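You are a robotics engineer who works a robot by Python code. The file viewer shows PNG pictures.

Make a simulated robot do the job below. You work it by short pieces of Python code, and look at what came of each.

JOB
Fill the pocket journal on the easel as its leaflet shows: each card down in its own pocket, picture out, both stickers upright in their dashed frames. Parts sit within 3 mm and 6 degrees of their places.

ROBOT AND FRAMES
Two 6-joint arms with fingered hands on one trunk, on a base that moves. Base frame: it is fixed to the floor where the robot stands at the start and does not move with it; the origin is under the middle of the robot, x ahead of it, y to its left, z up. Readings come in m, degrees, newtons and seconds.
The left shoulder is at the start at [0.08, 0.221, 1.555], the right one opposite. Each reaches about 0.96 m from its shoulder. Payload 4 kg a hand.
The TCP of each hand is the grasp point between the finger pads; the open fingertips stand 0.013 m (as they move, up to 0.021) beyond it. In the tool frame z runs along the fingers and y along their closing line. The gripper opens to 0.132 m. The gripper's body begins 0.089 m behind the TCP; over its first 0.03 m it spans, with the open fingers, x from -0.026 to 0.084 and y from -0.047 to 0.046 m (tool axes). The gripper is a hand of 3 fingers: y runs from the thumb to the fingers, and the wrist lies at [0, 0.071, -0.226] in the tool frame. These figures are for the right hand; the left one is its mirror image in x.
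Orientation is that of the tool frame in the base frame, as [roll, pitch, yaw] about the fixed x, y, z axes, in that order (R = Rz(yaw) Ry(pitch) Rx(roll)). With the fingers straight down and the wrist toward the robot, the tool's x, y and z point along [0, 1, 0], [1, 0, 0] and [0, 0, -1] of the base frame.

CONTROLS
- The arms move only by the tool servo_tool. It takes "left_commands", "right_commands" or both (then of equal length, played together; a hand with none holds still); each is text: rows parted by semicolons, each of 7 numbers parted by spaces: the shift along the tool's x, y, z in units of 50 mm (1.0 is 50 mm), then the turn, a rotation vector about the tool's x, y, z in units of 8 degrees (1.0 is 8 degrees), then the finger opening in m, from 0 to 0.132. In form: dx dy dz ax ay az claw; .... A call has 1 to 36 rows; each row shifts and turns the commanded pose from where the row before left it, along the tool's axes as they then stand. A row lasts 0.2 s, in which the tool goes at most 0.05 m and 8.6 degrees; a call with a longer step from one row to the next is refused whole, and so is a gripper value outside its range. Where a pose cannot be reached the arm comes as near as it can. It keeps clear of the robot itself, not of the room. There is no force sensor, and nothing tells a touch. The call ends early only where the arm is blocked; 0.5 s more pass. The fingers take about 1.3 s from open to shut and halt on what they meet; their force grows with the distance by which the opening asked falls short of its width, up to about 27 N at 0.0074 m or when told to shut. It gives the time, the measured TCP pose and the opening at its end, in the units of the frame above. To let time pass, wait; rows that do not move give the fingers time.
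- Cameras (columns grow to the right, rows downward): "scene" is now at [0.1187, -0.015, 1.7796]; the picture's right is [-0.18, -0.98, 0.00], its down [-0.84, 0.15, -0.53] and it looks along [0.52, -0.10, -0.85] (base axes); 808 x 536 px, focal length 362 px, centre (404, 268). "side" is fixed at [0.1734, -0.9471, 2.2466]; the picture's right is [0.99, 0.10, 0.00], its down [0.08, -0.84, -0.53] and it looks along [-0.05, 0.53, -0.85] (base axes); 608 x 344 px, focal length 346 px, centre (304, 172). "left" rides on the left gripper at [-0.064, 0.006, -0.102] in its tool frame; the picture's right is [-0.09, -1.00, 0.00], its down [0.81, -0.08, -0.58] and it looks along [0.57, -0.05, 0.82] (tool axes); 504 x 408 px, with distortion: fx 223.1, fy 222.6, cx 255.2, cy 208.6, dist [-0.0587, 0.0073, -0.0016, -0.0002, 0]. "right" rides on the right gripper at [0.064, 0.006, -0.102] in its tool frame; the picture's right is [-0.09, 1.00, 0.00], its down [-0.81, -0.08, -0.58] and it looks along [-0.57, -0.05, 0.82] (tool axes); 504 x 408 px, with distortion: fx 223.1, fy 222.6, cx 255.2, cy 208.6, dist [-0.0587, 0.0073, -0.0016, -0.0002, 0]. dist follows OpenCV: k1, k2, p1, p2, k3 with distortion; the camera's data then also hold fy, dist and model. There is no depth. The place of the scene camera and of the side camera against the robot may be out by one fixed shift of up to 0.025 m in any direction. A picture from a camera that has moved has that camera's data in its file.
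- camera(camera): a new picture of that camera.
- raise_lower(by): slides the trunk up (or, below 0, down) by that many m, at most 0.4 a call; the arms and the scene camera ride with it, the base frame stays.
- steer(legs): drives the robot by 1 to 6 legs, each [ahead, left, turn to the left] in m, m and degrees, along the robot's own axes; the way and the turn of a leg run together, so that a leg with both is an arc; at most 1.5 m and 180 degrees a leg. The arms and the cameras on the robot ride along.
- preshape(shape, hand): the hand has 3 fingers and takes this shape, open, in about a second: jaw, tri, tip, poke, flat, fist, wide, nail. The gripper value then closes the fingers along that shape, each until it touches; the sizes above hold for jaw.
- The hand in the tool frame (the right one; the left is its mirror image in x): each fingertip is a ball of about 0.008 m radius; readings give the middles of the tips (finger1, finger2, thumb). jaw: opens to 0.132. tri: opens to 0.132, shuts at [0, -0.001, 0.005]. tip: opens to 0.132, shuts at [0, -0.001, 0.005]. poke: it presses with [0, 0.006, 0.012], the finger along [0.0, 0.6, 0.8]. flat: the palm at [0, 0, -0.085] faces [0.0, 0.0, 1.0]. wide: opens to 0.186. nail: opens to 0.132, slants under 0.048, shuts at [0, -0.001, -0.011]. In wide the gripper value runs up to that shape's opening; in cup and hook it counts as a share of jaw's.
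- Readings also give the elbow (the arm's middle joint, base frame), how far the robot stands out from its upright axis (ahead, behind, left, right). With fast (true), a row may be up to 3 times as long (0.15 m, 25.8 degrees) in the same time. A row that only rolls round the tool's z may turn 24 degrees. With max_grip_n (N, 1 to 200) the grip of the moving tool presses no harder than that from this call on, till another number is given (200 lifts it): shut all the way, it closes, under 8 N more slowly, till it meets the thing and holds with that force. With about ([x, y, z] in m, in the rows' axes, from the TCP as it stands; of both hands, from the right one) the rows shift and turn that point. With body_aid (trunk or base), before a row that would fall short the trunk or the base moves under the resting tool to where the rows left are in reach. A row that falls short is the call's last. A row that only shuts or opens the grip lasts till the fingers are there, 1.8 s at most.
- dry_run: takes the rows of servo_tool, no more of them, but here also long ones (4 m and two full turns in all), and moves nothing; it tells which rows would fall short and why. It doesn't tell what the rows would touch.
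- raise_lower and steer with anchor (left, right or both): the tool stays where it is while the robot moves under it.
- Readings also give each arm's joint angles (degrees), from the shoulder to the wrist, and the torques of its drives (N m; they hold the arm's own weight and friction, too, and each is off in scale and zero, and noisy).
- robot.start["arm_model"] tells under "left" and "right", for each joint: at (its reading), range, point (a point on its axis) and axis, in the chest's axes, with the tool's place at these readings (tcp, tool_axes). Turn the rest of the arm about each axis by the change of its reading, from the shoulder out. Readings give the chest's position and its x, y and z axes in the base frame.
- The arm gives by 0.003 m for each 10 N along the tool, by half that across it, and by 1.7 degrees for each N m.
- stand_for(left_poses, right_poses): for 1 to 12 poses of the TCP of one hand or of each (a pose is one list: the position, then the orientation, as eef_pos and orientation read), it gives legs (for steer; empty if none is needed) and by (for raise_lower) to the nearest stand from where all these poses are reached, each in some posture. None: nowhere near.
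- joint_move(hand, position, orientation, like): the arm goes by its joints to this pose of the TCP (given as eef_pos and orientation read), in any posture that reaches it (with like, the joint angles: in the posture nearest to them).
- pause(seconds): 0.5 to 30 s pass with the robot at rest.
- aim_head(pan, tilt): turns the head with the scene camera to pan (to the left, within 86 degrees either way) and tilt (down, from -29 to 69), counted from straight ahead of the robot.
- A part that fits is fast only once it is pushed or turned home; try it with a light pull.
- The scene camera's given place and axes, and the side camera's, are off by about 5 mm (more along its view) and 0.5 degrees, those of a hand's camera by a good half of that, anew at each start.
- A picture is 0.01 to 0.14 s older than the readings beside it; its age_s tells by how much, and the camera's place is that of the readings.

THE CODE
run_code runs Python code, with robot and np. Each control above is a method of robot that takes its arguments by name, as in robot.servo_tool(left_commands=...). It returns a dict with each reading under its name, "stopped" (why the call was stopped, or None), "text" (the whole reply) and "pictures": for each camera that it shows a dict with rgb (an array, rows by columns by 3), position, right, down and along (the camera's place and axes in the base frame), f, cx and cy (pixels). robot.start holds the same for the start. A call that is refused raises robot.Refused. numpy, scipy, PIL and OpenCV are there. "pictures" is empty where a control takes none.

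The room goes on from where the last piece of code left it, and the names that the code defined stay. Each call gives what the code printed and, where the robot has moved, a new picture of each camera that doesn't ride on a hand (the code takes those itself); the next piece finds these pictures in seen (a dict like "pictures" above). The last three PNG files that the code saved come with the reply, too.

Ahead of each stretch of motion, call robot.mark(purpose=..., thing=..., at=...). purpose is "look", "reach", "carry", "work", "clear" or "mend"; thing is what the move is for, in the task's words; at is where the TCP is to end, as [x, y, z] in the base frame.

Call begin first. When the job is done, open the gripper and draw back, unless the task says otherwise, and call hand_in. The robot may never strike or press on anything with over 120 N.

Request:
begin()

```text
The code runs in /workdir/runs/start0.
clock: 0.0
left_eef_pos: [0.5676, 0.3985, 0.9424]
left_orientation: [-179.9, 0.0, 90.0]
left_grip_width: 0.1318
left_shape: jaw
left_fingertips: [[-0.0122, 0.0746, 0.0047], [0.012, 0.0726, 0.0047], [-0.0004, -0.0751, 0.004]]
left_joint angles: [17.8, 37.2, 0.0, 40.7, -12.6, -115.8, -19.4]
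left_joint torques: [-2.9, 17.96, -0.57, 6.68, 0.06, -0.38, 0.1]
left_elbow: [0.3202, 0.2988, 1.2772]
right_eef_pos: [0.5688, -0.3979, 0.9431]
right_orientation: [-179.9, 0.0, 89.9]
right_grip_width: 0.1319
right_shape: jaw
right_fingertips: [[0.0118, 0.074, 0.0052], [-0.0121, 0.0741, 0.0048], [-0.0002, -0.0749, 0.0035]]
right_joint angles: [17.8, 37.3, 0.0, 40.6, -12.5, -115.8, -19.3]
right_joint torques: [-2.12, 16.34, -0.05, 3.35, -0.3, -0.61, 0.01]
right_elbow: [0.3251, -0.2988, 1.2815]
trunk travel left (down, up): [-0.808, 0.032]
robot x, y, heading: [-0.0029, -0.0013, -0.2]
stands out: [0.703, 0.29, 0.448, 0.448]
chest position: [0.006, 0.0005, 1.5544]
chest axes: [[1.0, 0.0, -0.0034], [0.0, 1.0, 0.0], [0.0034, 0.0, 1.0]]
head pan, tilt: [-10.3, 58.0]
at 0 s; pictures: scene, side
```

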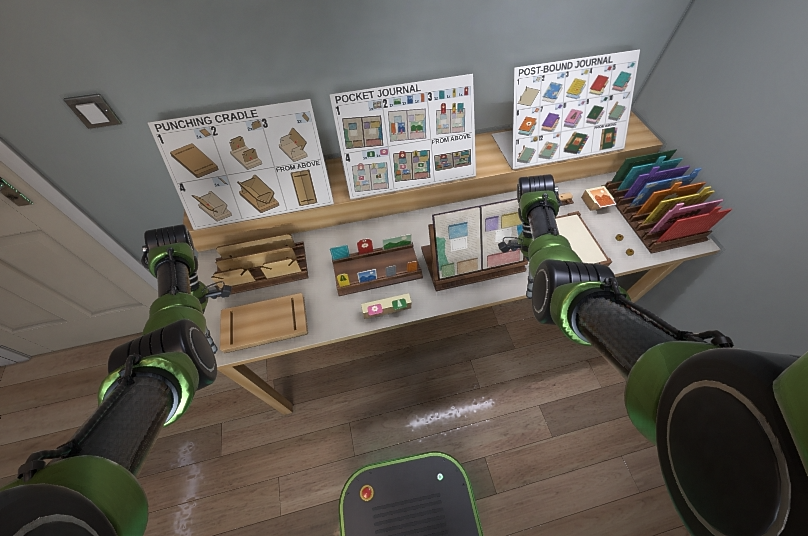

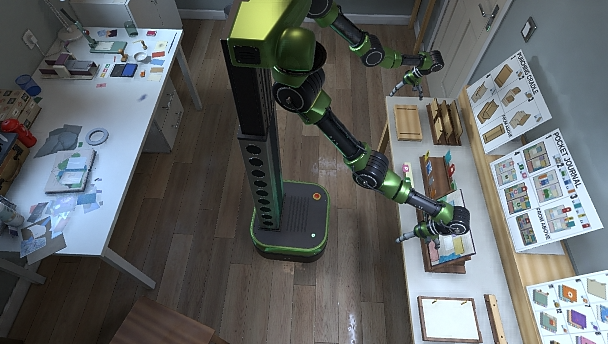

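```python
from PIL import Image
import cv2
S=robot.start
print(S.keys())
print(S['arm_model'])
for k,v in S['pictures'].items(): print(k,{a:b for a,b in v.items() if a!='rgb'})
def crop(p,box,s,name):
    im=Image.fromarray(p['rgb'] if isinstance(p,dict) else p).crop(box)
    im=im.resize((int(im.width*s),int(im.height*s)),Image.BICUBIC); im.save(name)
sc=S['pictures']['scene']
crop(sc,(320,65,490,205),7,'a.png')
crop(sc,(320,190,560,330),5,'b.png')
r=robot.camera(camera='right'); l=robot.camera(camera='left')
pr=r['pictures']['right']; pl=l['pictures']['left']
print({a:b for a,b in pr.items() if a!='rgb'})
Image.fromarray(np.hstack([pl['rgb'],pr['rgb']])).resize((2016,816),Image.BICUBIC).save('c.png')
```

```text
dict_keys(['stopped', 'text', 'clock', 'left_eef_pos', 'left_orientation', 'left_grip_width', 'left_shape', 'left_fingertips', 'left_joint angles', 'left_joint torques', 'left_elbow', 'right_eef_pos', 'right_orientation', 'right_grip_width', 'right_shape', 'right_fingertips', 'right_joint angles', 'right_joint torques', 'right_elbow', 'trunk travel left (down, up)', 'robot x, y, heading', 'stands out', 'chest position', 'chest axes', 'head pan, tilt', 'pictures', 'arm_model'])
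{'left': {'at': [17.77, 37.18, 0.0, 40.66, -12.57, -115.77, -19.36], 'range': [[-107.0, 107.0], [-66.0, 124.0], [0.0, 0.0], [2.0, 147.0], [-164.0, 164.0], [-115.0, 115.0], [-172.0, 172.0]], 'point': [[0.0744, 0.2208, 0.104], [0.0747, 0.2208, 0.0004], [0.1398, 0.2416, -0.089], [0.3203, 0.2992, -0.2746], [0.4147, 0.3294, -0.3344], [0.6314, 0.3988, -0.3827], [0.5867, 0.3988, -0.4366]], 'axis': [[-0.0034, 0.0, 1.0], [0.3051, -0.9523, 0.001], [0.0, 0.0, 0.0], [0.3051, -0.9523, 0.001], [-0.9317, -0.2983, 0.2074], [0.2549, -0.9435, -0.2119], [0.6383, -0.0005, 0.7698]], 'slides': [False, False, False, False, False, False, False], 'tcp': [0.562, 0.3989, -0.6087], 'tool_axes': [[0.0004, 1.0, 0.0003], [1.0, -0.0004, 0.0059], [0.0059, 0.0003, -1.0]]}, 'right': {'at': [17.76, 37.27, 0.0, 40.55, -12.54, -115.78, -19.33], 'range': [[-107.0, 107.0], [-66.0, 124.0], [0.0, 0.0], [2.0, 147.0], [-164.0, 164.0], [-115.0, 115.0], [-172.0, 172.0]], 'point': [[0.0744, -0.2208, 0.104], [0.0747, -0.2208, 0.0004], [0.1399, -0.2416, -0.0889], [0.3207, -0.2993, -0.2742], [0.4151, -0.3295, -0.3341], [0.6318, -0.3988, -0.3824], [0.5871, -0.3988, -0.4363]], 'axis': [[0.0034, 0.0, -1.0], [-0.305, -0.9523, -0.001], [0.0, 0.0, 0.0], [-0.305, -0.9523, -0.001], [0.9316, -0.2982, -0.2078], [-0.2548, -0.9436, 0.2114], [-0.6385, 0.0, -0.7696]], 'slides': [False, False, False, False, False, False, False], 'tcp': [0.5623, -0.3988, -0.6084], 'tool_axes': [[0.0001, 1.0, 0.0], [1.0, -0.0001, 0.0056], [0.0056, 0.0, -1.0]]}}
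scene {'position': array([ 0.1187, -0.015 ,  1.7796]), 'right': array([-1.792e-01, -9.838e-01,  6.000e-04]), 'down': array([-0.8361,  0.152 , -0.5271]), 'along': array([ 0.5185, -0.095 , -0.8498]), 'f': 361.8, 'cx': 404.0, 'cy': 268.0, 'age_s': 0.038}
right {'position': array([ 0.5743, -0.3338,  1.0447]), 'right': array([ 0.9957, -0.0925, -0.0021]), 'down': array([-0.0744, -0.815 ,  0.5746]), 'along': array([-0.0549, -0.5721, -0.8184]), 'f': 223.1, 'cx': 255.2, 'cy': 208.6, 'fy': 222.6, 'dist': array([-0.0587,  0.0073, -0.0016, -0.0002,  0.    ]), 'model': 'radial', 'age_s': 0.044}
left {'position': array([0.5751, 0.3341, 1.0436]), 'right': array([-9.957e-01, -9.210e-02,  2.000e-04]), 'down': array([-0.0752,  0.8145,  0.5753]), 'along': array([-0.0531,  0.5728, -0.8179]), 'f': 223.1, 'cx': 255.2, 'cy': 208.6, 'fy': 222.6, 'dist': array([-0.0587,  0.0073, -0.0016, -0.0002,  0.    ]), 'model': 'radial', 'age_s': 0.047}
side {'position': array([ 0.1734, -0.9471,  2.2466]), 'right': array([0.995 , 0.0996, 0.    ]), 'down': array([ 0.0842, -0.8416, -0.5335]), 'along': array([-0.0531,  0.5308, -0.8458]), 'f': 346.0, 'cx': 304.0, 'cy': 172.0, 'age_s': 0.02}
{'position': array([ 0.5743, -0.3338,  1.0447]), 'right': array([ 0.9957, -0.0925, -0.0021]), 'down': array([-0.0744, -0.815 ,  0.5746]), 'along': array([-0.0549, -0.5721, -0.8184]), 'f': 223.1, 'cx': 255.2, 'cy': 208.6, 'fy': 222.6, 'dist': array([-0.0587,  0.0073, -0.0016, -0.0002,  0.    ]), 'model': 'radial', 'age_s': 0.044}
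at 0 s; pictures: a.png, b.png
```

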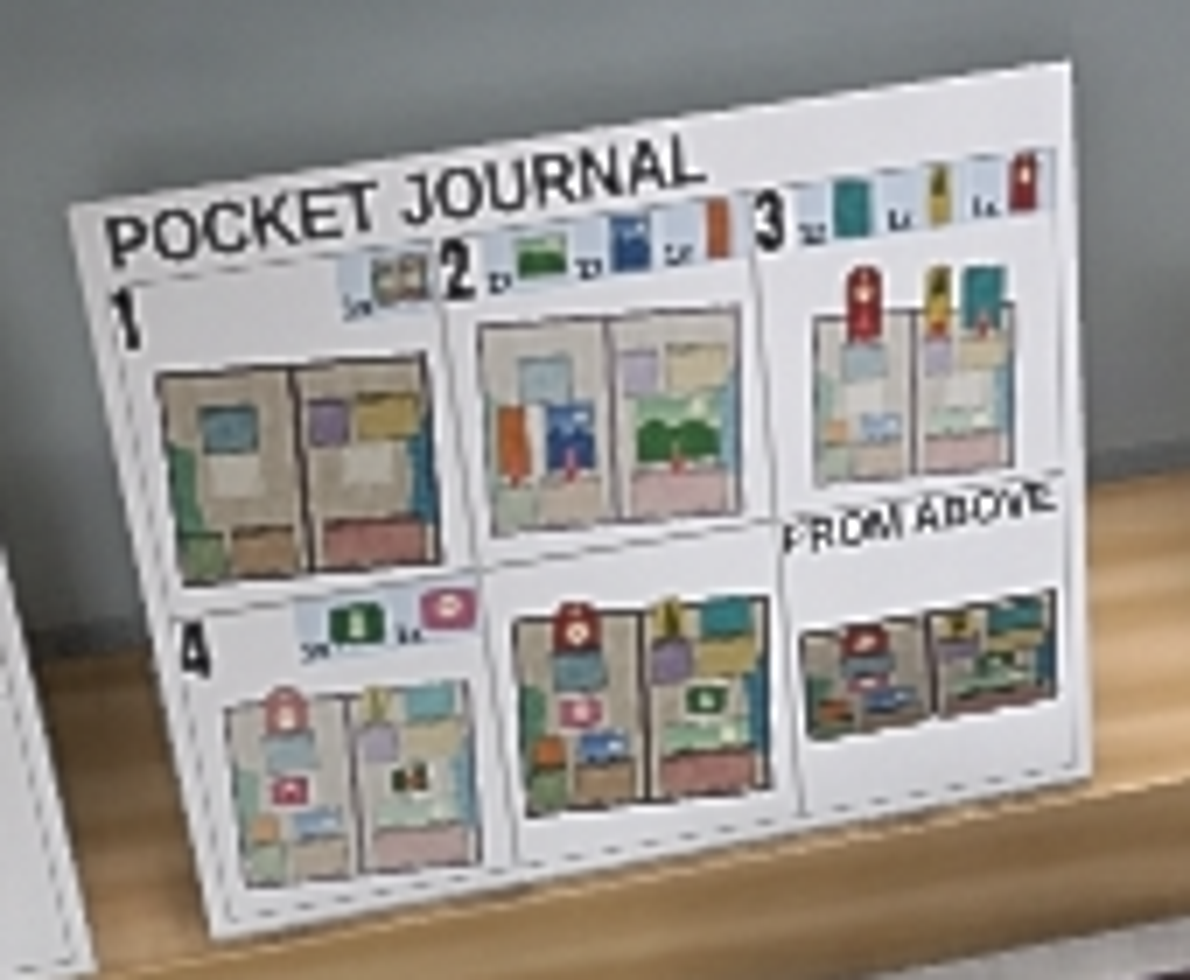

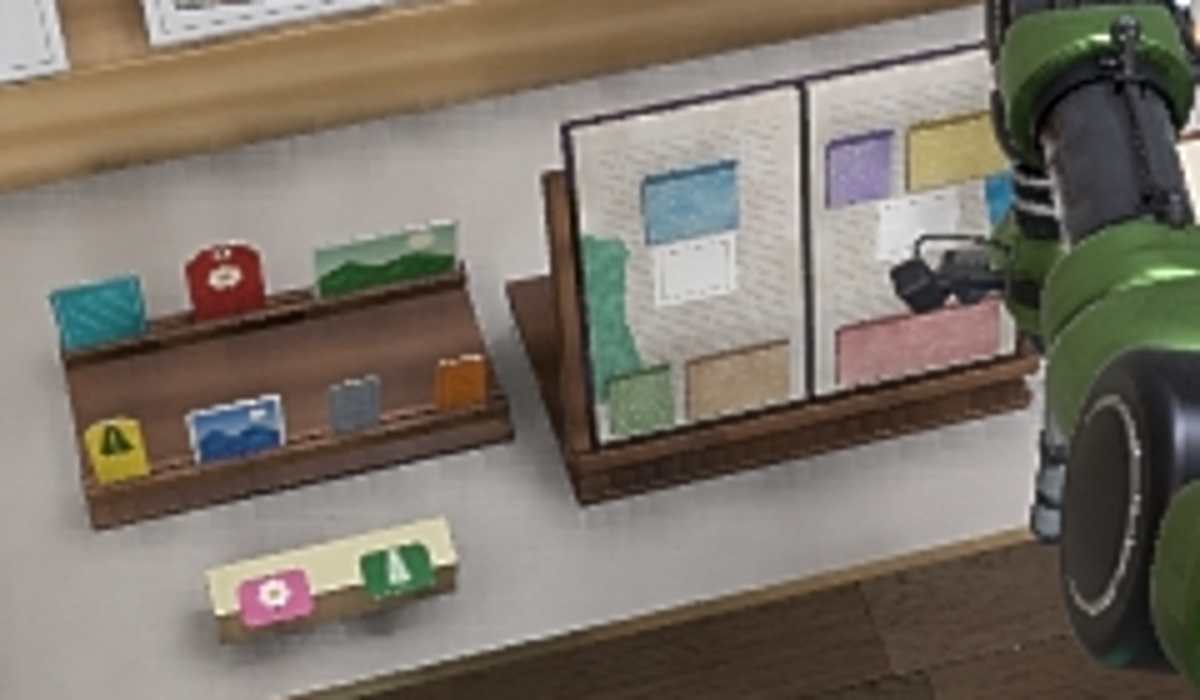

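View /workdir/runs/start0/c.png

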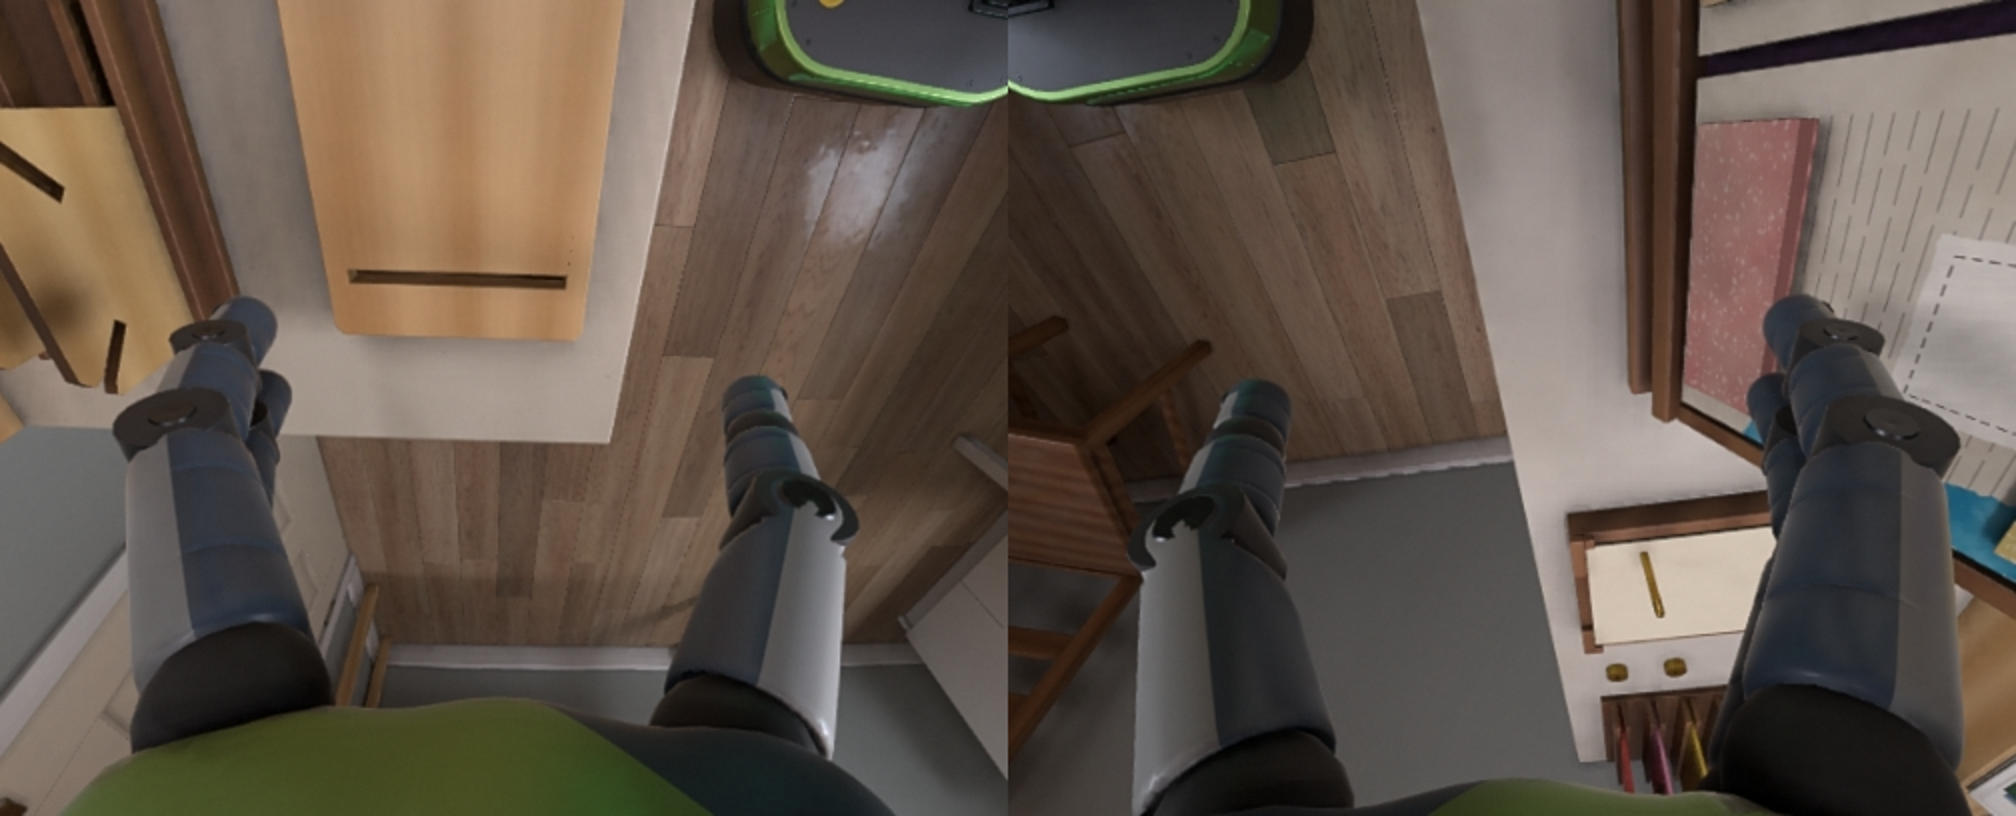

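```python
from scipy.spatial.transform import Rotation as Rot
from scipy.optimize import least_squares
np.set_printoptions(precision=4,suppress=True,linewidth=160)
def grab(cam,n=4):
    ps=[robot.camera(camera=cam)['pictures'][cam] for i in range(n)]
    p=dict(ps[-1]); p['rgb']=np.clip(np.mean([q['rgb'].astype(float) for q in ps],0)+.5,0,255).astype(np.uint8)
    p['nd']=np.std(ps[0]['rgb'].astype(float)-ps[-1]['rgb'].astype(float))
    return p
def camR(p): return np.array([p['right'],p['down'],p['along']])
def K(p): return np.array([[p['f'],0,p['cx']],[0,p.get('fy',p['f']),p['cy']],[0,0,1.]])
def proj(p,X):
    X=np.atleast_2d(np.array(X,float)); c=(X-p['position'])@camR(p).T
    x=c[:,0]/c[:,2]; y=c[:,1]/c[:,2]
    if 'dist' in p:
        k1,k2,p1,p2,k3=p['dist']; r2=x*x+y*y; rad=1+k1*r2+k2*r2**2+k3*r2**3
        x,y=x*rad+2*p1*x*y+p2*(r2+2*x*x), y*rad+p1*(r2+2*y*y)+2*p2*x*y
    return np.stack([p['f']*x+p['cx'],p.get('fy',p['f'])*y+p['cy']],1)
def ray(p,uv):
    uv=np.array(uv,float).reshape(-1,1,2)
    n=cv2.undistortPointsIter(uv,K(p),np.array(p.get('dist',np.zeros(5)),float),None,None,(cv2.TERM_CRITERIA_COUNT|cv2.TERM_CRITERIA_EPS,50,1e-9)).reshape(-1,2)
    d=np.c_[n,np.ones(len(n))]@camR(p); d/=np.linalg.norm(d,axis=1)[:,None]
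    return d[0] if len(d)==1 else d
def hit(p,uv,P0,n):
    d=ray(p,uv); n=np.array(n,float); t=((np.array(P0)-p['position'])@n)/(d@n)
    return p['position']+(d*t if d.ndim==1 else d*t[:,None])
def hitz(p,uv,z): return hit(p,uv,[0,0,z],[0,0,1])
def tri(obs):
    A=np.zeros((3,3)); b=np.zeros(3)
    for p,uv in obs:
        d=ray(p,uv); M=np.eye(3)-np.outer(d,d); A+=M; b+=M@p['position']
    X=np.linalg.solve(A,b)
    return X,[np.round(proj(p,X)[0]-uv,1) for p,uv in obs]
from PIL import ImageDraw
def zoom(p,box,s,name,step=10,pts=None,gain=1.0):
    a=p['rgb'] if isinstance(p,dict) else p
    a=np.clip(a.astype(float)*gain,0,255).astype(np.uint8)
    im=Image.fromarray(a).crop(box); im=im.resize((int(im.width*s),int(im.height*s)),Image.BICUBIC)
    d=ImageDraw.Draw(im)
    if step:
        for u in range(int(np.ceil(box[0]/step))*step,box[2],step):
            x=(u-box[0]+.5)*s; d.line([(x,0),(x,8)],fill=(255,255,0)); d.text((x+2,8),str(u),fill=(255,255,0))
        for v in range(int(np.ceil(box[1]/step))*step,box[3],step):
            y=(v-box[1]+.5)*s; d.line([(0,y),(8,y)],fill=(255,255,0)); d.text((10,y-5),str(v),fill=(255,255,0))
    if pts is not None:
        for u,v in np.atleast_2d(pts):
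            x=(u-box[0]+.5)*s; y=(v-box[1]+.5)*s
            d.line([(x-4,y),(x+4,y)],fill=(255,0,0)); d.line([(x,y-4),(x,y+4)],fill=(255,0,0))
    if name: im.save(name)
    return im
sc0=grab('scene',8); sd0=grab('side',8); print(sc0['nd'],sd0['nd'])
zoom(sd0,(385,120,495,290),7,'a.png')
zoom(sc0,(320,225,435,330),10,'b.png')
zoom(sc0,(415,190,545,300),9,'c.png')
```

```text
1.1264052711367643 1.1488751242047341
at 0 s; pictures: a.png, b.png, c.png
```

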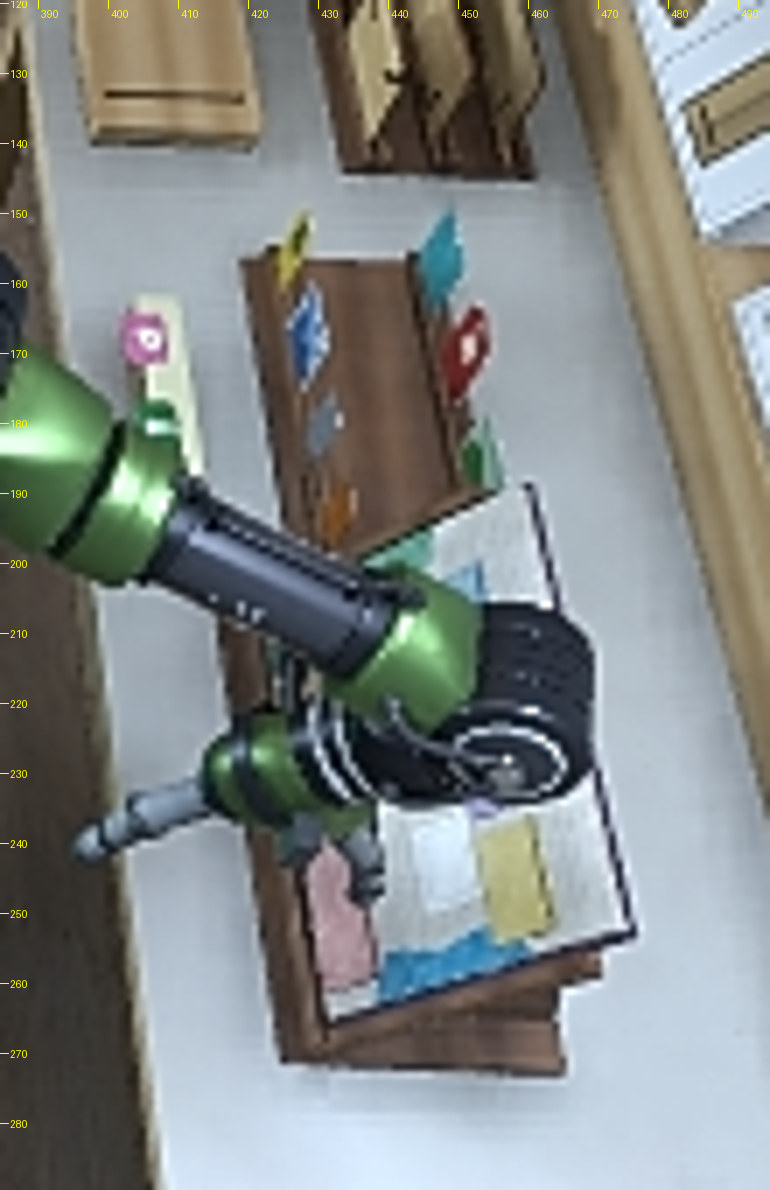

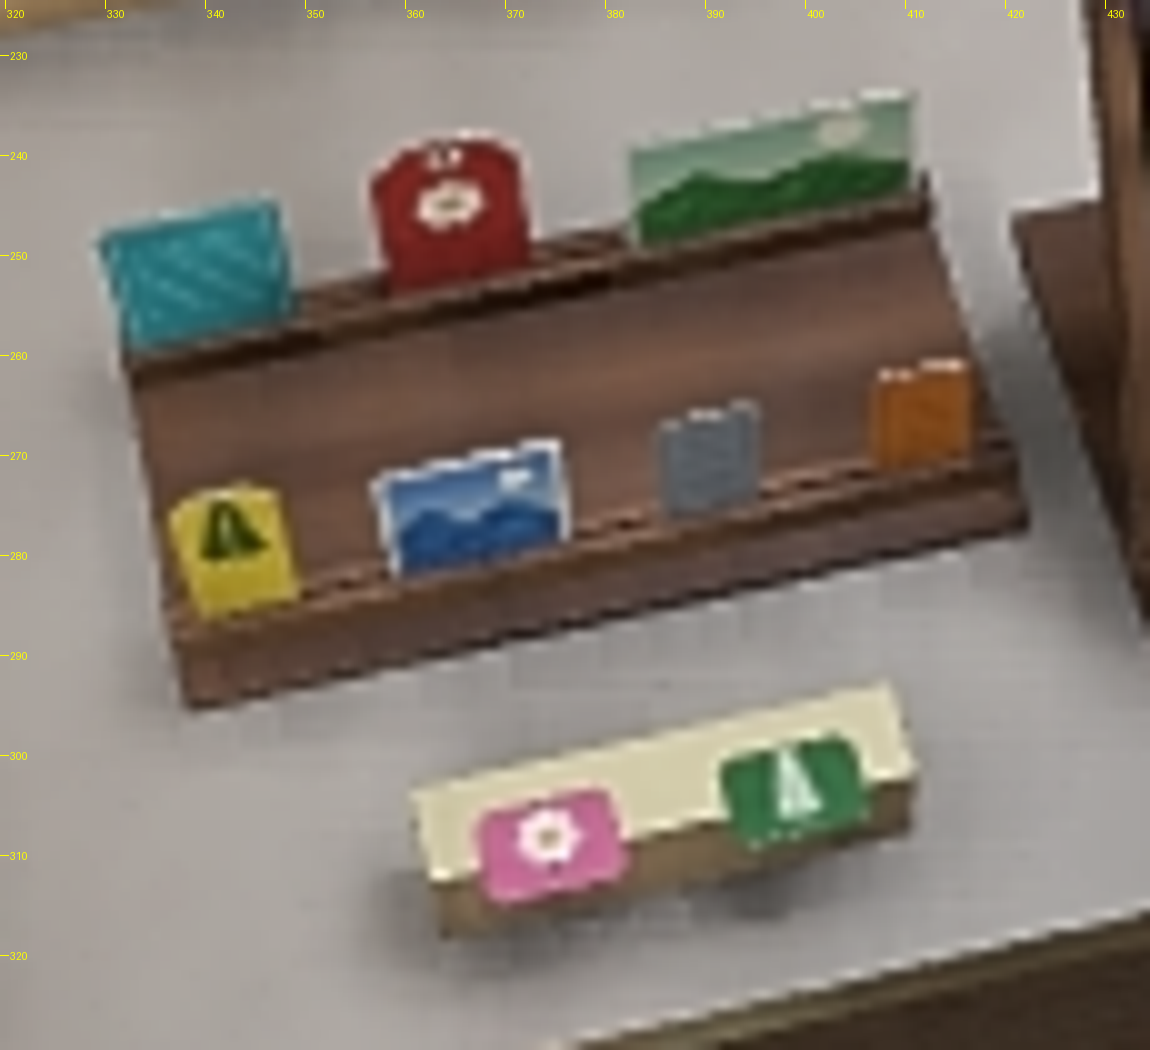

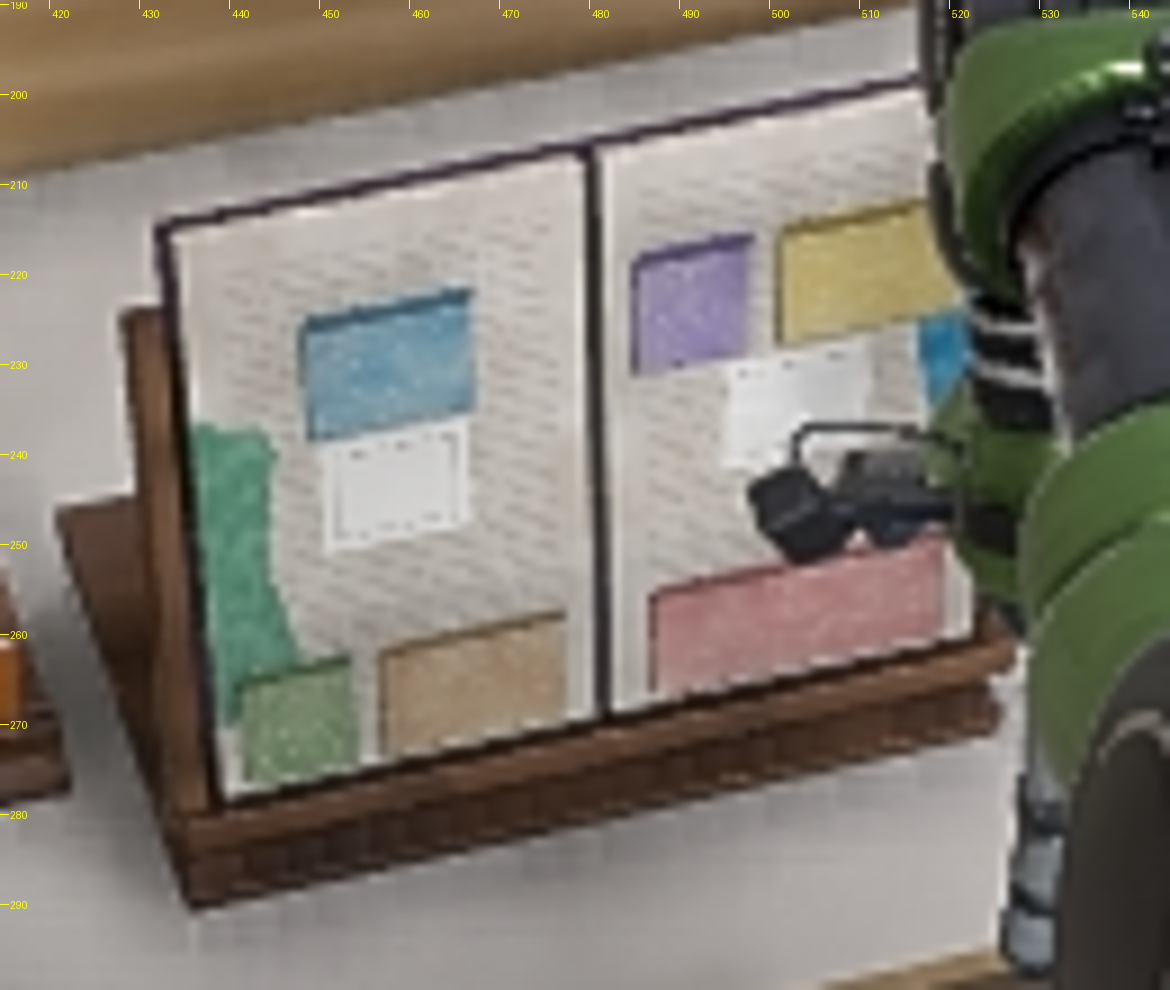

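```python
def zz(box,s): return lambda x,y:(x/s+box[0]-.5,y/s+box[1]-.5)
A=zz((385,120),7);B=zz((320,225),10);C=zz((415,190),9)
pairs={'rackFL':(B(190,712),A(242,260)),'jTL':(C(160,225),A(532,485)),'pink':(B(552,846),A(145,338)),'blockBL':(B(412,795),A(178,297)),
'tealTL':(B(100,240),A(450,210)),'tealTR':(B(275,203),A(464,265)),'redfl':(B(448,203),A(468,348)),'yelTop':(B(225,487),A(310,225)),'blueTL':(B(375,480),A(315,283)),'blueTR':(B(560,440),A(327,345)),
'orTR':(B(965,362),A(354,510)),'yelpockTL':(C(778,228),A(530,820)),'greenst':(B(795,790),A(157,420))}
for k,(a,b) in pairs.items(): print(k,*tri([(sc0,a),(sd0,b)]))
zoom(sc0,(325,70,480,200),8,'a.png',step=0)
zoom(sd0,(485,125,608,260),8,'b.png',step=0)
```

```text
rackFL [0.6424 0.0873 0.8291] [array([-0.5, -1.1]), array([-0.7,  0.3])]
jTL [ 0.73   -0.2029  1.0318] [array([-0.4, -0.8]), array([-0.5,  0.3])]
pink [ 0.5599 -0.0124  0.8688] [array([-0.3, -0.8]), array([-0.5,  0.2])]
blockBL [0.584  0.0242 0.8673] [array([-0.5, -1.1]), array([-0.6,  0.3])]
tealTL [0.765  0.0925 0.8995] [array([-0.4, -0.8]), array([-0.5,  0.3])]
tealTR [0.764  0.0399 0.908 ] [array([-0.6, -1.1]), array([-0.7,  0.4])]
redfl [ 0.7694 -0.0108  0.8858] [array([-0.3, -0.7]), array([-0.4,  0.2])]
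yelTop [0.665  0.0624 0.9108] [array([-0.3, -0.6]), array([-0.3,  0.2])]
blueTL [0.6669 0.0214 0.9007] [array([-0.4, -0.8]), array([-0.5,  0.3])]
blueTR [ 0.6678 -0.0319  0.9061] [array([-0.4, -0.9]), array([-0.6,  0.3])]
orTR [ 0.676  -0.1516  0.9   ] [array([-0.3, -0.7]), array([-0.4,  0.2])]
yelpockTL [ 0.7143 -0.3973  1.0046] [array([-0., -0.]), array([-0.,  0.])]
greenst [ 0.5621 -0.0811  0.875 ] [array([-0.4, -0.9]), array([-0.6,  0.2])]
at 0 s; pictures: a.png, b.png
```

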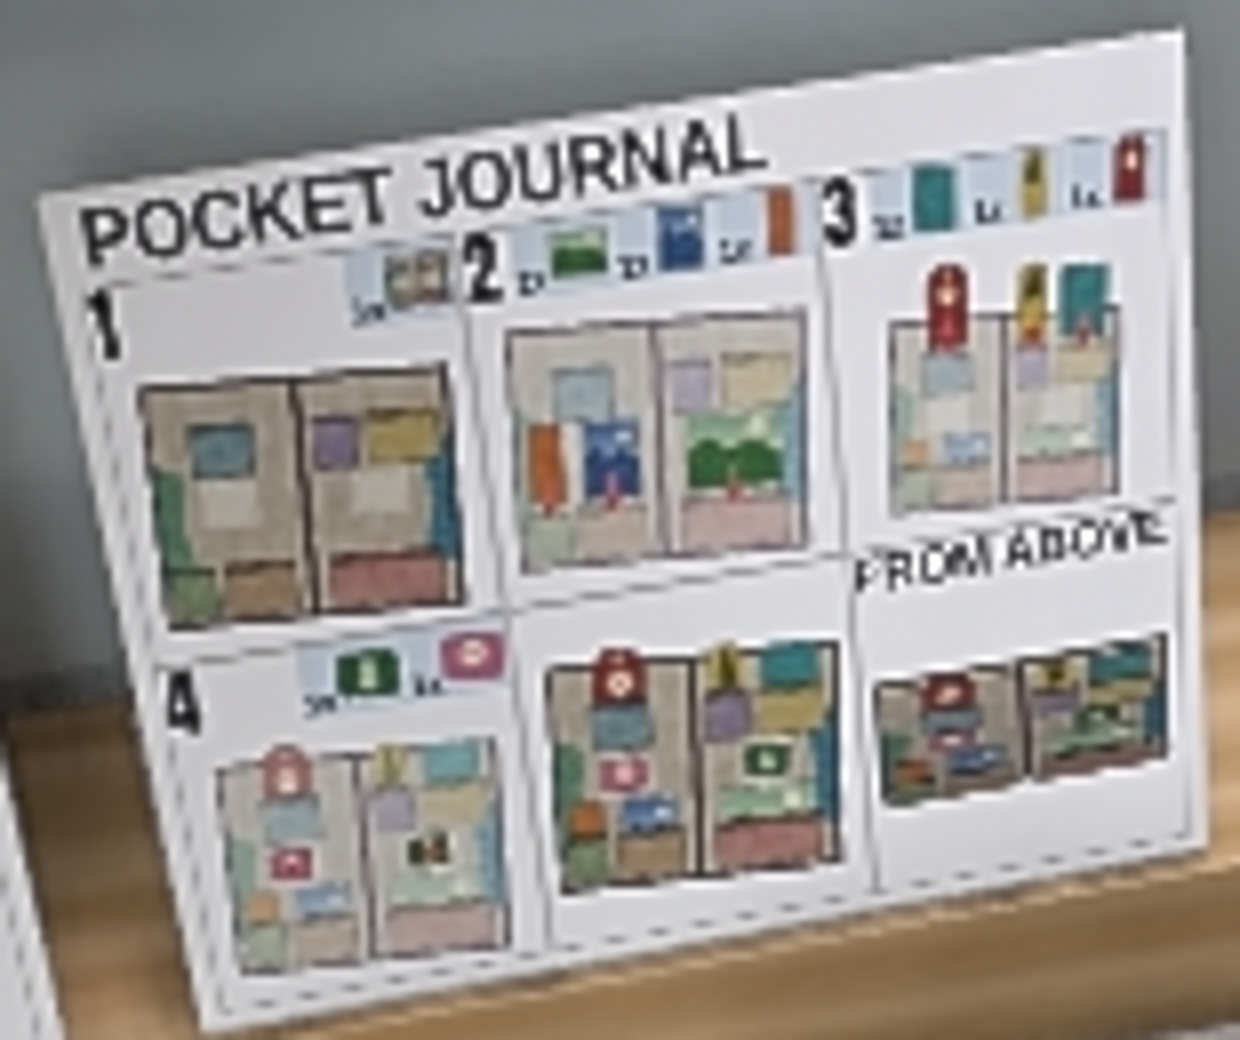

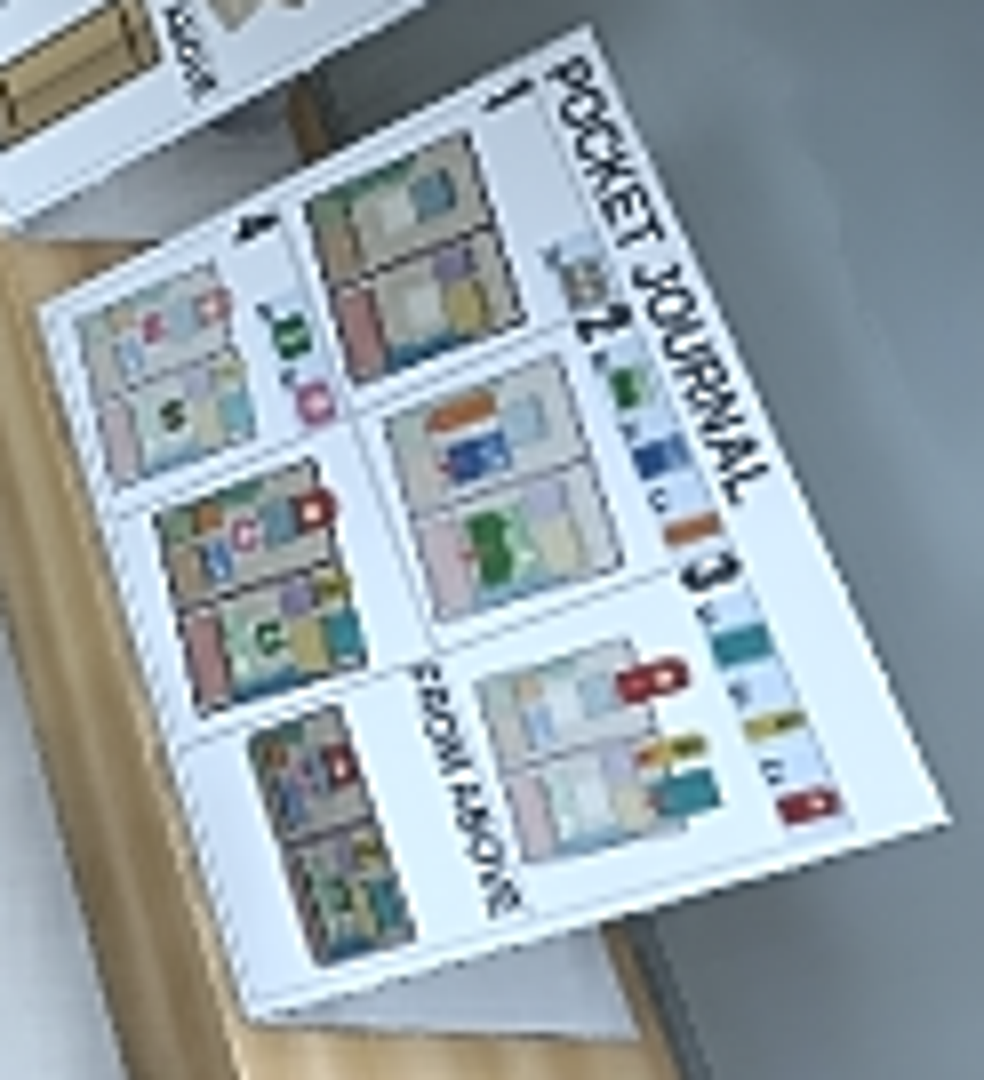

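```python
r0=grab('right',6)
zoom(r0,(300,0,504,270),5,'a.png',gain=1.3)
print(robot.start['text'][:200])
import inspect
print([m for m in dir(robot) if not m.startswith('_')])
```

```text
clock: 0.0
left_eef_pos: [0.5676, 0.3985, 0.9424]
left_orientation: [-179.9, 0.0, 90.0]
left_grip_width: 0.1318
left_shape: jaw
left_fingertips: [[-0.0122, 0.0746, 0.0047], [0.012, 0.0726, 0.0047], [-
['Refused', 'start']
at 0 s; pictures: a.png
```

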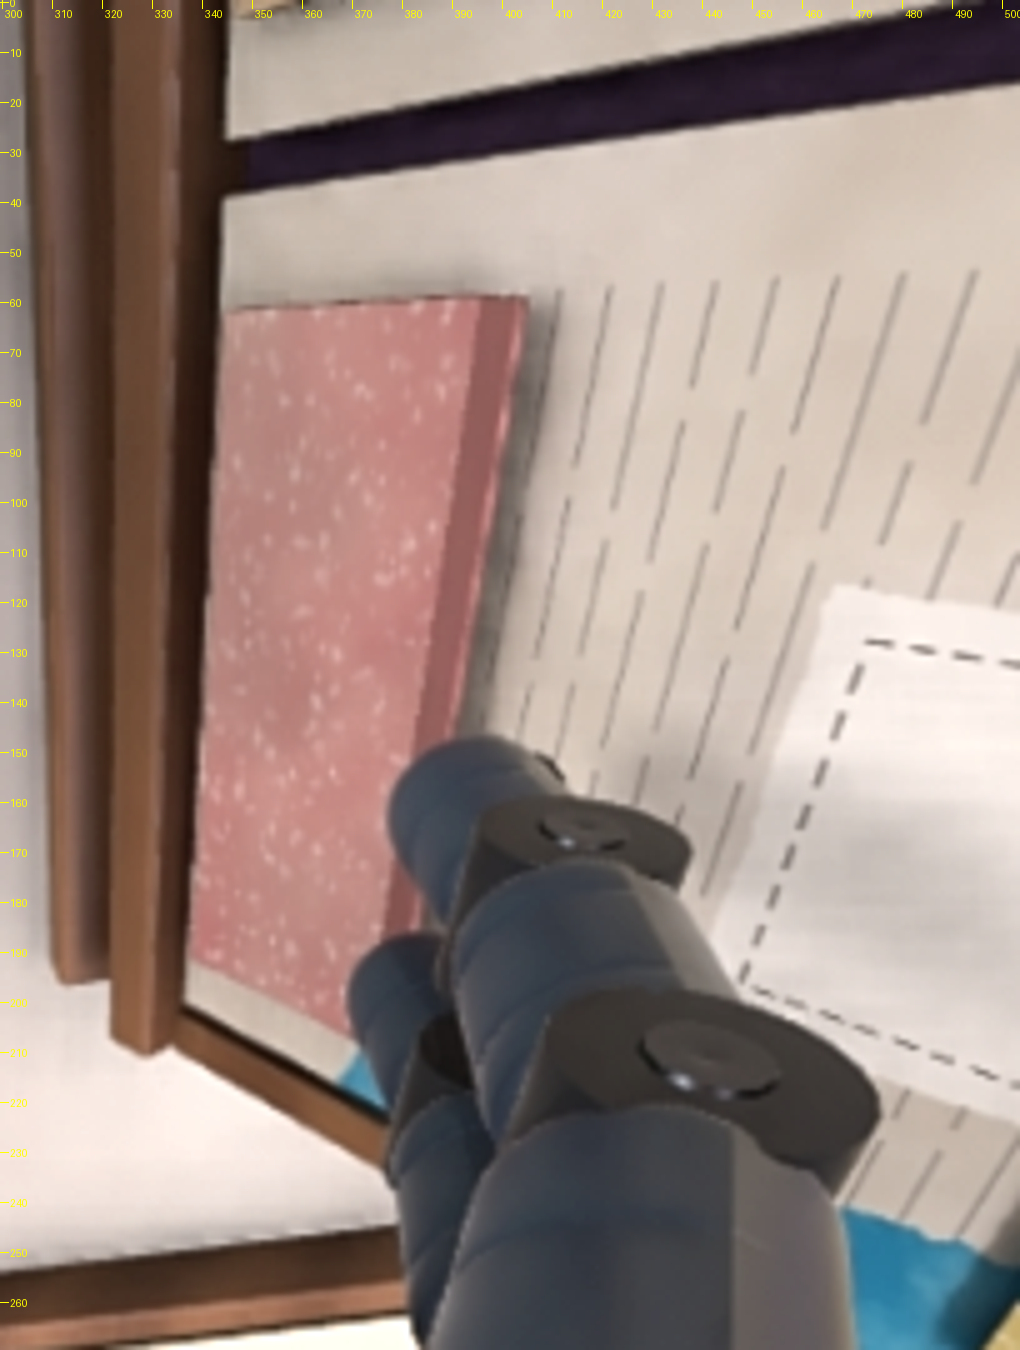

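```python
AM=S['arm_model']; JI=[0,1,3,4,5,6]
def fk(hand,q,chest=None,full=False):
    m=AM[hand]; R=np.eye(3); t=np.zeros(3); pts=[]
    for i in range(7):
        ax=np.array(m['axis'][i]); p=np.array(m['point'][i]); pts.append(R@p+t)
        if np.linalg.norm(ax)<.5: continue
        Ri=Rot.from_rotvec(ax/np.linalg.norm(ax)*np.radians(q[i]-m['at'][i])).as_matrix()
        t=R@(p-Ri@p)+t; R=R@Ri
    P=R@np.array(m['tcp'])+t; T=R@np.array(m['tool_axes']).T
    cp,ca=chest if chest is not None else (np.array(S['chest position']),np.array(S['chest axes']))
    if full: return cp+ca.T@P,ca.T@T,np.array([cp+ca.T@x for x in pts])
    return cp+ca.T@P,ca.T@T
def ik(hand,P,R,q0,chest=None):
    rg=np.array(AM[hand]['range'])[JI]
    def f(x):
        q=np.zeros(7); q[JI]=x; p,T=fk(hand,q,chest)
        return np.r_[(p-P)*1000,np.degrees(Rot.from_matrix(T@R.T).as_rotvec())*3]
    x0=np.clip(np.array(q0,float)[JI],rg[:,0]+.01,rg[:,1]-.01)
    s=least_squares(f,x0,bounds=(rg[:,0],rg[:,1]))
    q=np.zeros(7); q[JI]=s.x
    return q,np.linalg.norm(s.fun)
def chest_at(dx=0,dy=0,dz=0): return (np.array(S['chest position'])+[dx,dy,dz],np.array(S['chest axes']))
def RA(th):
    t=np.radians(th); z=np.array([np.sin(t),0,-np.cos(t)]); y=np.array([0,1.,0]); return np.array([np.cross(y,z),y,z]).T
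def RB(th):
    t=np.radians(th); z=np.array([np.sin(t),0,-np.cos(t)]); y=np.array([0,-1.,0]); return np.array([np.cross(y,z),y,z]).T
q0=S['right_joint angles']
print(fk('right',q0))
print('base front',hitz(sc0,(410,452),0.3),hitz(sc0,(410,452),0.2),'table edge',hitz(sc0,(400,324),0.82))
for name,Rf,ths,seed in [('A',RA,(30,0),[0,30,0,50,-50,-80,60]),('B',RB,(60,30),[0,30,0,50,0,-30,-90])]:
  for dx,dz in [(0,0),(0,-.1),(0,-.18),(.1,0),(.1,-.1)]:
    print(name,dx,dz)
    for P,th in [((.77,.066,.89),ths[0]),((.77,-.11,.89),ths[0]),((.67,-.14,.89),ths[0]),((.66,-.24,.91),ths[1]),((.72,-.44,1.04),ths[1]),((.55,-.01,.87),0)]:
        q,e=ik('right',np.array(P),Rf(th),seed,chest_at(dx,0,dz)); print('   ',P,th,q.round(),round(e,1))
```

```text
(array([ 0.5667, -0.3987,  0.9446]), array([[ 0.0014,  1.    ,  0.0034],
       [ 1.    , -0.0014, -0.    ],
       [-0.    ,  0.0034, -1.    ]]))
base front [ 0.2382 -0.06    0.3   ] [ 0.2463 -0.0631  0.2   ] table edge [ 0.5216 -0.0774  0.82  ]
A 0 0
    (0.77, 0.066, 0.89) 30 [-29.  47.   0.  12. -53. -54. -23.] 79.2
    (0.77, -0.11, 0.89) 30 [-16.  45.   0.  12. -58. -52. -29.] 35.2
    (0.67, -0.14, 0.89) 30 [-18.  24.   0.  48. -52. -68. -43.] 0.0
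    (0.66, -0.24, 0.91) 0 [ -5.  42.   0.  25. -41. -76. -71.] 0.0
    (0.72, -0.44, 1.04) 0 [ 13.  55.   0.  24. -41. -73. -93.] 0.0
    (0.55, -0.01, 0.87) 0 [-31.  37.   0.  28. -33. -88. -51.] 0.0
A 0 -0.1
    (0.77, 0.066, 0.89) 30 [-31.  54.   0.  12. -51. -66. -29.] 36.0
    (0.77, -0.11, 0.89) 30 [-17.  42.   0.  34. -50. -71. -46.] 0.0
    (0.67, -0.14, 0.89) 30 [-18.  19.   0.  73. -47. -81. -58.] 0.0
    (0.66, -0.24, 0.91) 0 [ -5.  33.   0.  58. -40. -95. -87.] 0.0
    (0.72, -0.44, 1.04) 0 [  13.   50.    0.   50.  -39.  -89. -106.] 0.0
    (0.55, -0.01, 0.87) 0 [ -31.   27.    0.   62.  -36. -109.  -65.] 0.0
A 0 -0.18
    (0.77, 0.066, 0.89) 30 [-31.  61.   0.  12. -50. -77. -34.] 10.7
    (0.77, -0.11, 0.89) 30 [-17.  38.   0.  56. -47. -82. -60.] 0.0
    (0.67, -0.14, 0.89) 30 [-18.  19.   0.  86. -47. -90. -68.] 0.0
    (0.66, -0.24, 0.91) 0 [  -5.   34.    0.   71.  -41. -105.  -96.] 0.0
    (0.72, -0.44, 1.04) 0 [  13.   53.    0.   57.  -39.  -98. -113.] 0.0
    (0.55, -0.01, 0.87) 0 [ -31.   25.    0.   77.  -39. -115.  -75.] 16.0
A 0.1 0
    (0.77, 0.066, 0.89) 30 [-36.  45.   0.  12. -51. -66. -19.] 26.7
    (0.77, -0.11, 0.89) 30 [-21.  26.   0.  44. -52. -70. -39.] 0.0
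    (0.67, -0.14, 0.89) 30 [-22.   6.   0.  74. -50. -76. -46.] 0.0
    (0.66, -0.24, 0.91) 0 [ -6.  17.   0.  68. -40. -90. -82.] 0.0
    (0.72, -0.44, 1.04) 0 [  15.   29.    0.   70.  -38.  -88. -108.] 0.0
    (0.55, -0.01, 0.87) 0 [ -37.   16.    0.   62.  -32. -103.  -53.] 0.0
A 0.1 -0.1
    (0.77, 0.066, 0.89) 30 [-37.  39.   0.  40. -48. -87. -36.] 0.0
    (0.77, -0.11, 0.89) 30 [-21.  21.   0.  71. -48. -83. -56.] 0.0
    (0.67, -0.14, 0.89) 30 [-22.   4.   0.  93. -48. -88. -59.] 0.0
    (0.66, -0.24, 0.91) 0 [  -6.   16.    0.   86.  -41. -103.  -93.] 0.0
    (0.72, -0.44, 1.04) 0 [  15.   32.    0.   82.  -39.  -99. -117.] 0.0
    (0.55, -0.01, 0.87) 0 [ -37.   11.    0.   85.  -35. -115.  -64.] 9.9
B 0 0
    (0.77, 0.066, 0.89) 60 [-23.  40.   0.  12. 116. -22. -15.] 47.5
    (0.77, -0.11, 0.89) 60 [ -5.  37.   0.  12. 105. -35. -16.] 18.4
    (0.67, -0.14, 0.89) 60 [ -1.  11.   0.  52.  87. -39.   4.] 0.0
    (0.66, -0.24, 0.91) 30 [  11.   17.    0.   62. -131.   68. -127.] 0.0
    (0.72, -0.44, 1.04) 30 [  29.   38.    0.   51. -132.   88. -132.] 0.0
    (0.55, -0.01, 0.87) 0 [ -17.   21.    0.   55. -139.   68.  -87.] 0.0
B 0 -0.1
    (0.77, 0.066, 0.89) 60 [-24.  32.   0.  38.  80. -19.  23.] 0.0
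    (0.77, -0.11, 0.89) 60 [ -5.  21.   0.  55.  71. -39.  27.] 0.0
    (0.67, -0.14, 0.89) 60 [ -1.   3.   0.  80.  65. -44.  34.] 0.0
    (0.66, -0.24, 0.91) 30 [  11.   15.    0.   82. -134.   80. -113.] 0.0
    (0.72, -0.44, 1.04) 30 [  29.   38.    0.   67. -131.   99. -119.] 0.0
    (0.55, -0.01, 0.87) 0 [ -17.   17.    0.   78. -142.   83.  -74.] 0.0
B 0 -0.18
    (0.77, 0.066, 0.89) 60 [-24.  26.   0.  62.  43. -28.  63.] 0.0
    (0.77, -0.11, 0.89) 60 [ -5.  18.   0.  74.  55. -46.  47.] 0.0
    (0.67, -0.14, 0.89) 60 [ -1.   2.   0.  95.  54. -51.  50.] 0.0
    (0.66, -0.24, 0.91) 30 [  11.   16.    0.   94. -135.   89. -104.] 0.0
    (0.72, -0.44, 1.04) 30 [  29.   42.    0.   74. -129.  106. -111.] 0.0
    (0.55, -0.01, 0.87) 0 [ -17.   18.    0.   89. -142.   93.  -66.] 0.0
B 0.1 0
    (0.77, 0.066, 0.89) 60 [-29.  24.   0.  31. 128. -18. -25.] 0.0
    (0.77, -0.11, 0.89) 60 [ -6.  11.   0.  51.  89. -35.   4.] 0.0
    (0.67, -0.14, 0.89) 60 [ -2.  -6.   0.  72.  84. -39.   9.] 0.0
    (0.66, -0.24, 0.91) 30 [  14.    1.    0.   83. -132.   73. -125.] 0.0
    (0.72, -0.44, 1.04) 30 [  34.   21.    0.   78. -131.   99. -127.] 0.0
    (0.55, -0.01, 0.87) 0 [ -21.    4.    0.   78. -140.   70.  -79.] 0.0
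B 0.1 -0.1
    (0.77, 0.066, 0.89) 60 [-29.  12.   0.  68.  47. -20.  59.] 0.0
    (0.77, -0.11, 0.89) 60 [ -6.   4.   0.  79.  63. -40.  37.] 0.0
    (0.67, -0.14, 0.89) 60 [ -2. -12.   0.  95.  64. -44.  35.] 0.0
    (0.66, -0.24, 0.91) 30 [  14.   -1.    0.  101. -134.   85. -113.] 0.0
    (0.72, -0.44, 1.04) 30 [  34.   24.    0.   90. -128.  108. -115.] 0.0
    (0.55, -0.01, 0.87) 0 [ -21.    2.    0.   97. -143.   84.  -68.] 0.0
at 0 s; pictures: none, as the robot has not moved
```

```python
ST={'last':S}
def RofO(o): return Rot.from_euler('xyz',o,degrees=True).as_matrix()
def pose(h='right',r=None):
    r=r or ST['last']; return np.array(r[h+'_eef_pos']),RofO(r[h+'_orientation'])
def chest_now(): r=ST['last']; return np.array(r['chest position']),np.array(r['chest axes'])
from scipy.spatial.transform import Slerp
def plan(P0,R0,g0,wps,v=0.035,w=7.0,ease=True,n=None,smooth=0):
    # wps: list of (P,R,g); returns list of poses, one per row
    Ps=[np.array(P0,float)]+[np.array(x[0],float) for x in wps]; Rs=[R0]+[x[1] for x in wps]; gs=[g0]+[x[2] for x in wps]
    L=[max(np.linalg.norm(Ps[i+1]-Ps[i])/v,np.degrees(Rot.from_matrix(Rs[i].T@Rs[i+1]).magnitude())/w,1e-3) for i in range(len(wps))]
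    T=np.r_[0,np.cumsum(L)]
    N=n or max(1,int(np.ceil(T[-1]*(1.25 if ease else 1))))
    t=np.arange(1,N+1)/N
    if ease and N>2:
        a=0.2; f=lambda t: np.where(t<a,t*t/(2*a),np.where(t>1-a,1-a-(1-t)**2/(2*a),t-a/2))/(1-a); t=f(t)
    s=np.clip(t*T[-1],0,T[-1]); sl=Slerp(T,Rot.from_matrix(np.array(Rs)))
    Pp=np.stack([np.interp(s,T,np.array(Ps)[:,k]) for k in range(3)],1)
    for _ in range(smooth):
        Q=np.vstack([Ps[0],Pp]); Pp[:-1]=.25*Q[:-2]+.5*Q[1:-1]+.25*Q[2:]
    return [(Pp[i],sl(s[i]).as_matrix(),float(np.interp(s[i],T,gs))) for i in range(N)]
def rows(P0,R0,seq):
    out=[];P,R=np.array(P0),R0
    for p,r,g in seq:
        d=R.T@(p-P)/0.05; a=np.degrees(Rot.from_matrix(R.T@r).as_rotvec())/8
        out.append(' '.join('%.5f'%x for x in [*d,*a])+' %.4f'%g); P,R=p,r
    return '; '.join(out)
CMD={'right':[*pose('right'),0.132],'left':[*pose('left'),0.132]}
def report(r,h='right'):
    P,R=pose(h,r); c=CMD[h]
    print('t',r['clock'],'stopped',r['stopped'],h,'P',P,'err mm',((P-c[0])*1000).round(1),'rot err',np.degrees(Rot.from_matrix(R@c[1].T).as_rotvec()).round(2),'grip',r[h+'_grip_width'],'q',r[h+'_joint angles'],'chest',r['chest position'])
def run(seq,h='right',**kw):
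    P,R,g=CMD[h]
    r=robot.servo_tool(**{h+'_commands':rows(P,R,seq)},**kw); ST['last']=r
    CMD[h]=list(seq[-1]); report(r,h)
    if r['stopped']: print(r['text'])
    return r
def go(wps,h='right',kw={},**pk): return run(plan(*CMD[h],wps,**pk),h,**kw)
def dry(wps,h='right',**pk):
    seq=plan(*CMD[h],wps,**pk); r=robot.dry_run(**{h+'_commands':rows(CMD[h][0],CMD[h][1],seq)}); print(len(seq),'rows:',r['text'][:600]); return r
def flip(p): return p['rgb'][::-1,::-1]
L1=(np.array([0.60,-0.40,1.02]),RA(20),0.11)
dry([L1])
def chest_base(x,y,h,dz=0):
    Rz=Rot.from_euler('z',h,degrees=True).as_matrix(); return (Rz@np.array(S['chest position'])+[x,y,dz],np.array(S['chest axes'])@Rz.T)
for P,th in [((.77,.066,.89),30),((.77,.066,.96),30),((.77,-.11,.89),30),((.67,-.14,.89),30),((.66,-.24,.91),0),((.66,-.40,.91),0),((.72,-.44,1.04),0),((.72,-.28,1.07),0),((.55,-.01,.87),0),((.55,-.01,.87),30),((.6,-.4,1.02),20)]:
    q,e=ik('right',np.array(P),RA(th),[0,30,0,50,-50,-80,-60],chest_base(.1355,.063,15)); print('   ',P,th,q.round(),round(e,1))
```

```text
17 rows: every row is in reach
right fingertips at the last pose, as now bent (base frame): [[0.589, -0.327, 1.012], [0.611, -0.327, 1.02], [0.6, -0.476, 1.017]]
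    (0.77, 0.066, 0.89) 30 [-19.  17.   0.  58. -49. -83. -35.] 0.0
    (0.77, 0.066, 0.96) 30 [-19.  14.   0.  75. -48. -92. -45.] 0.0
    (0.77, -0.11, 0.89) 30 [  2.   4.   0.  75. -49. -70. -52.] 0.0
    (0.67, -0.14, 0.89) 30 [  3. -12.   0.  92. -49. -69. -54.] 0.0
    (0.66, -0.24, 0.91) 0 [ 21.   2.   0.  87. -40. -85. -94.] 0.0
    (0.66, -0.4, 0.91) 0 [  42.    9.    0.   78.  -37.  -71. -110.] 0.0
    (0.72, -0.44, 1.04) 0 [  43.   21.    0.   83.  -35.  -84. -121.] 0.0
    (0.72, -0.28, 1.07) 0 [  25.   14.    0.   99.  -40. -101. -112.] 0.0
    (0.55, -0.01, 0.87) 0 [ -19.   -5.    0.   88.  -33. -105.  -58.] 0.0
    (0.55, -0.01, 0.87) 30 [-34. -17.   0.  93. -46. -94. -26.] 0.0
    (0.6, -0.4, 1.02) 20 [  53.   -8.    0.  114.  -22.  -67. -120.] 0.0
at 0 s; pictures: scene, side
```

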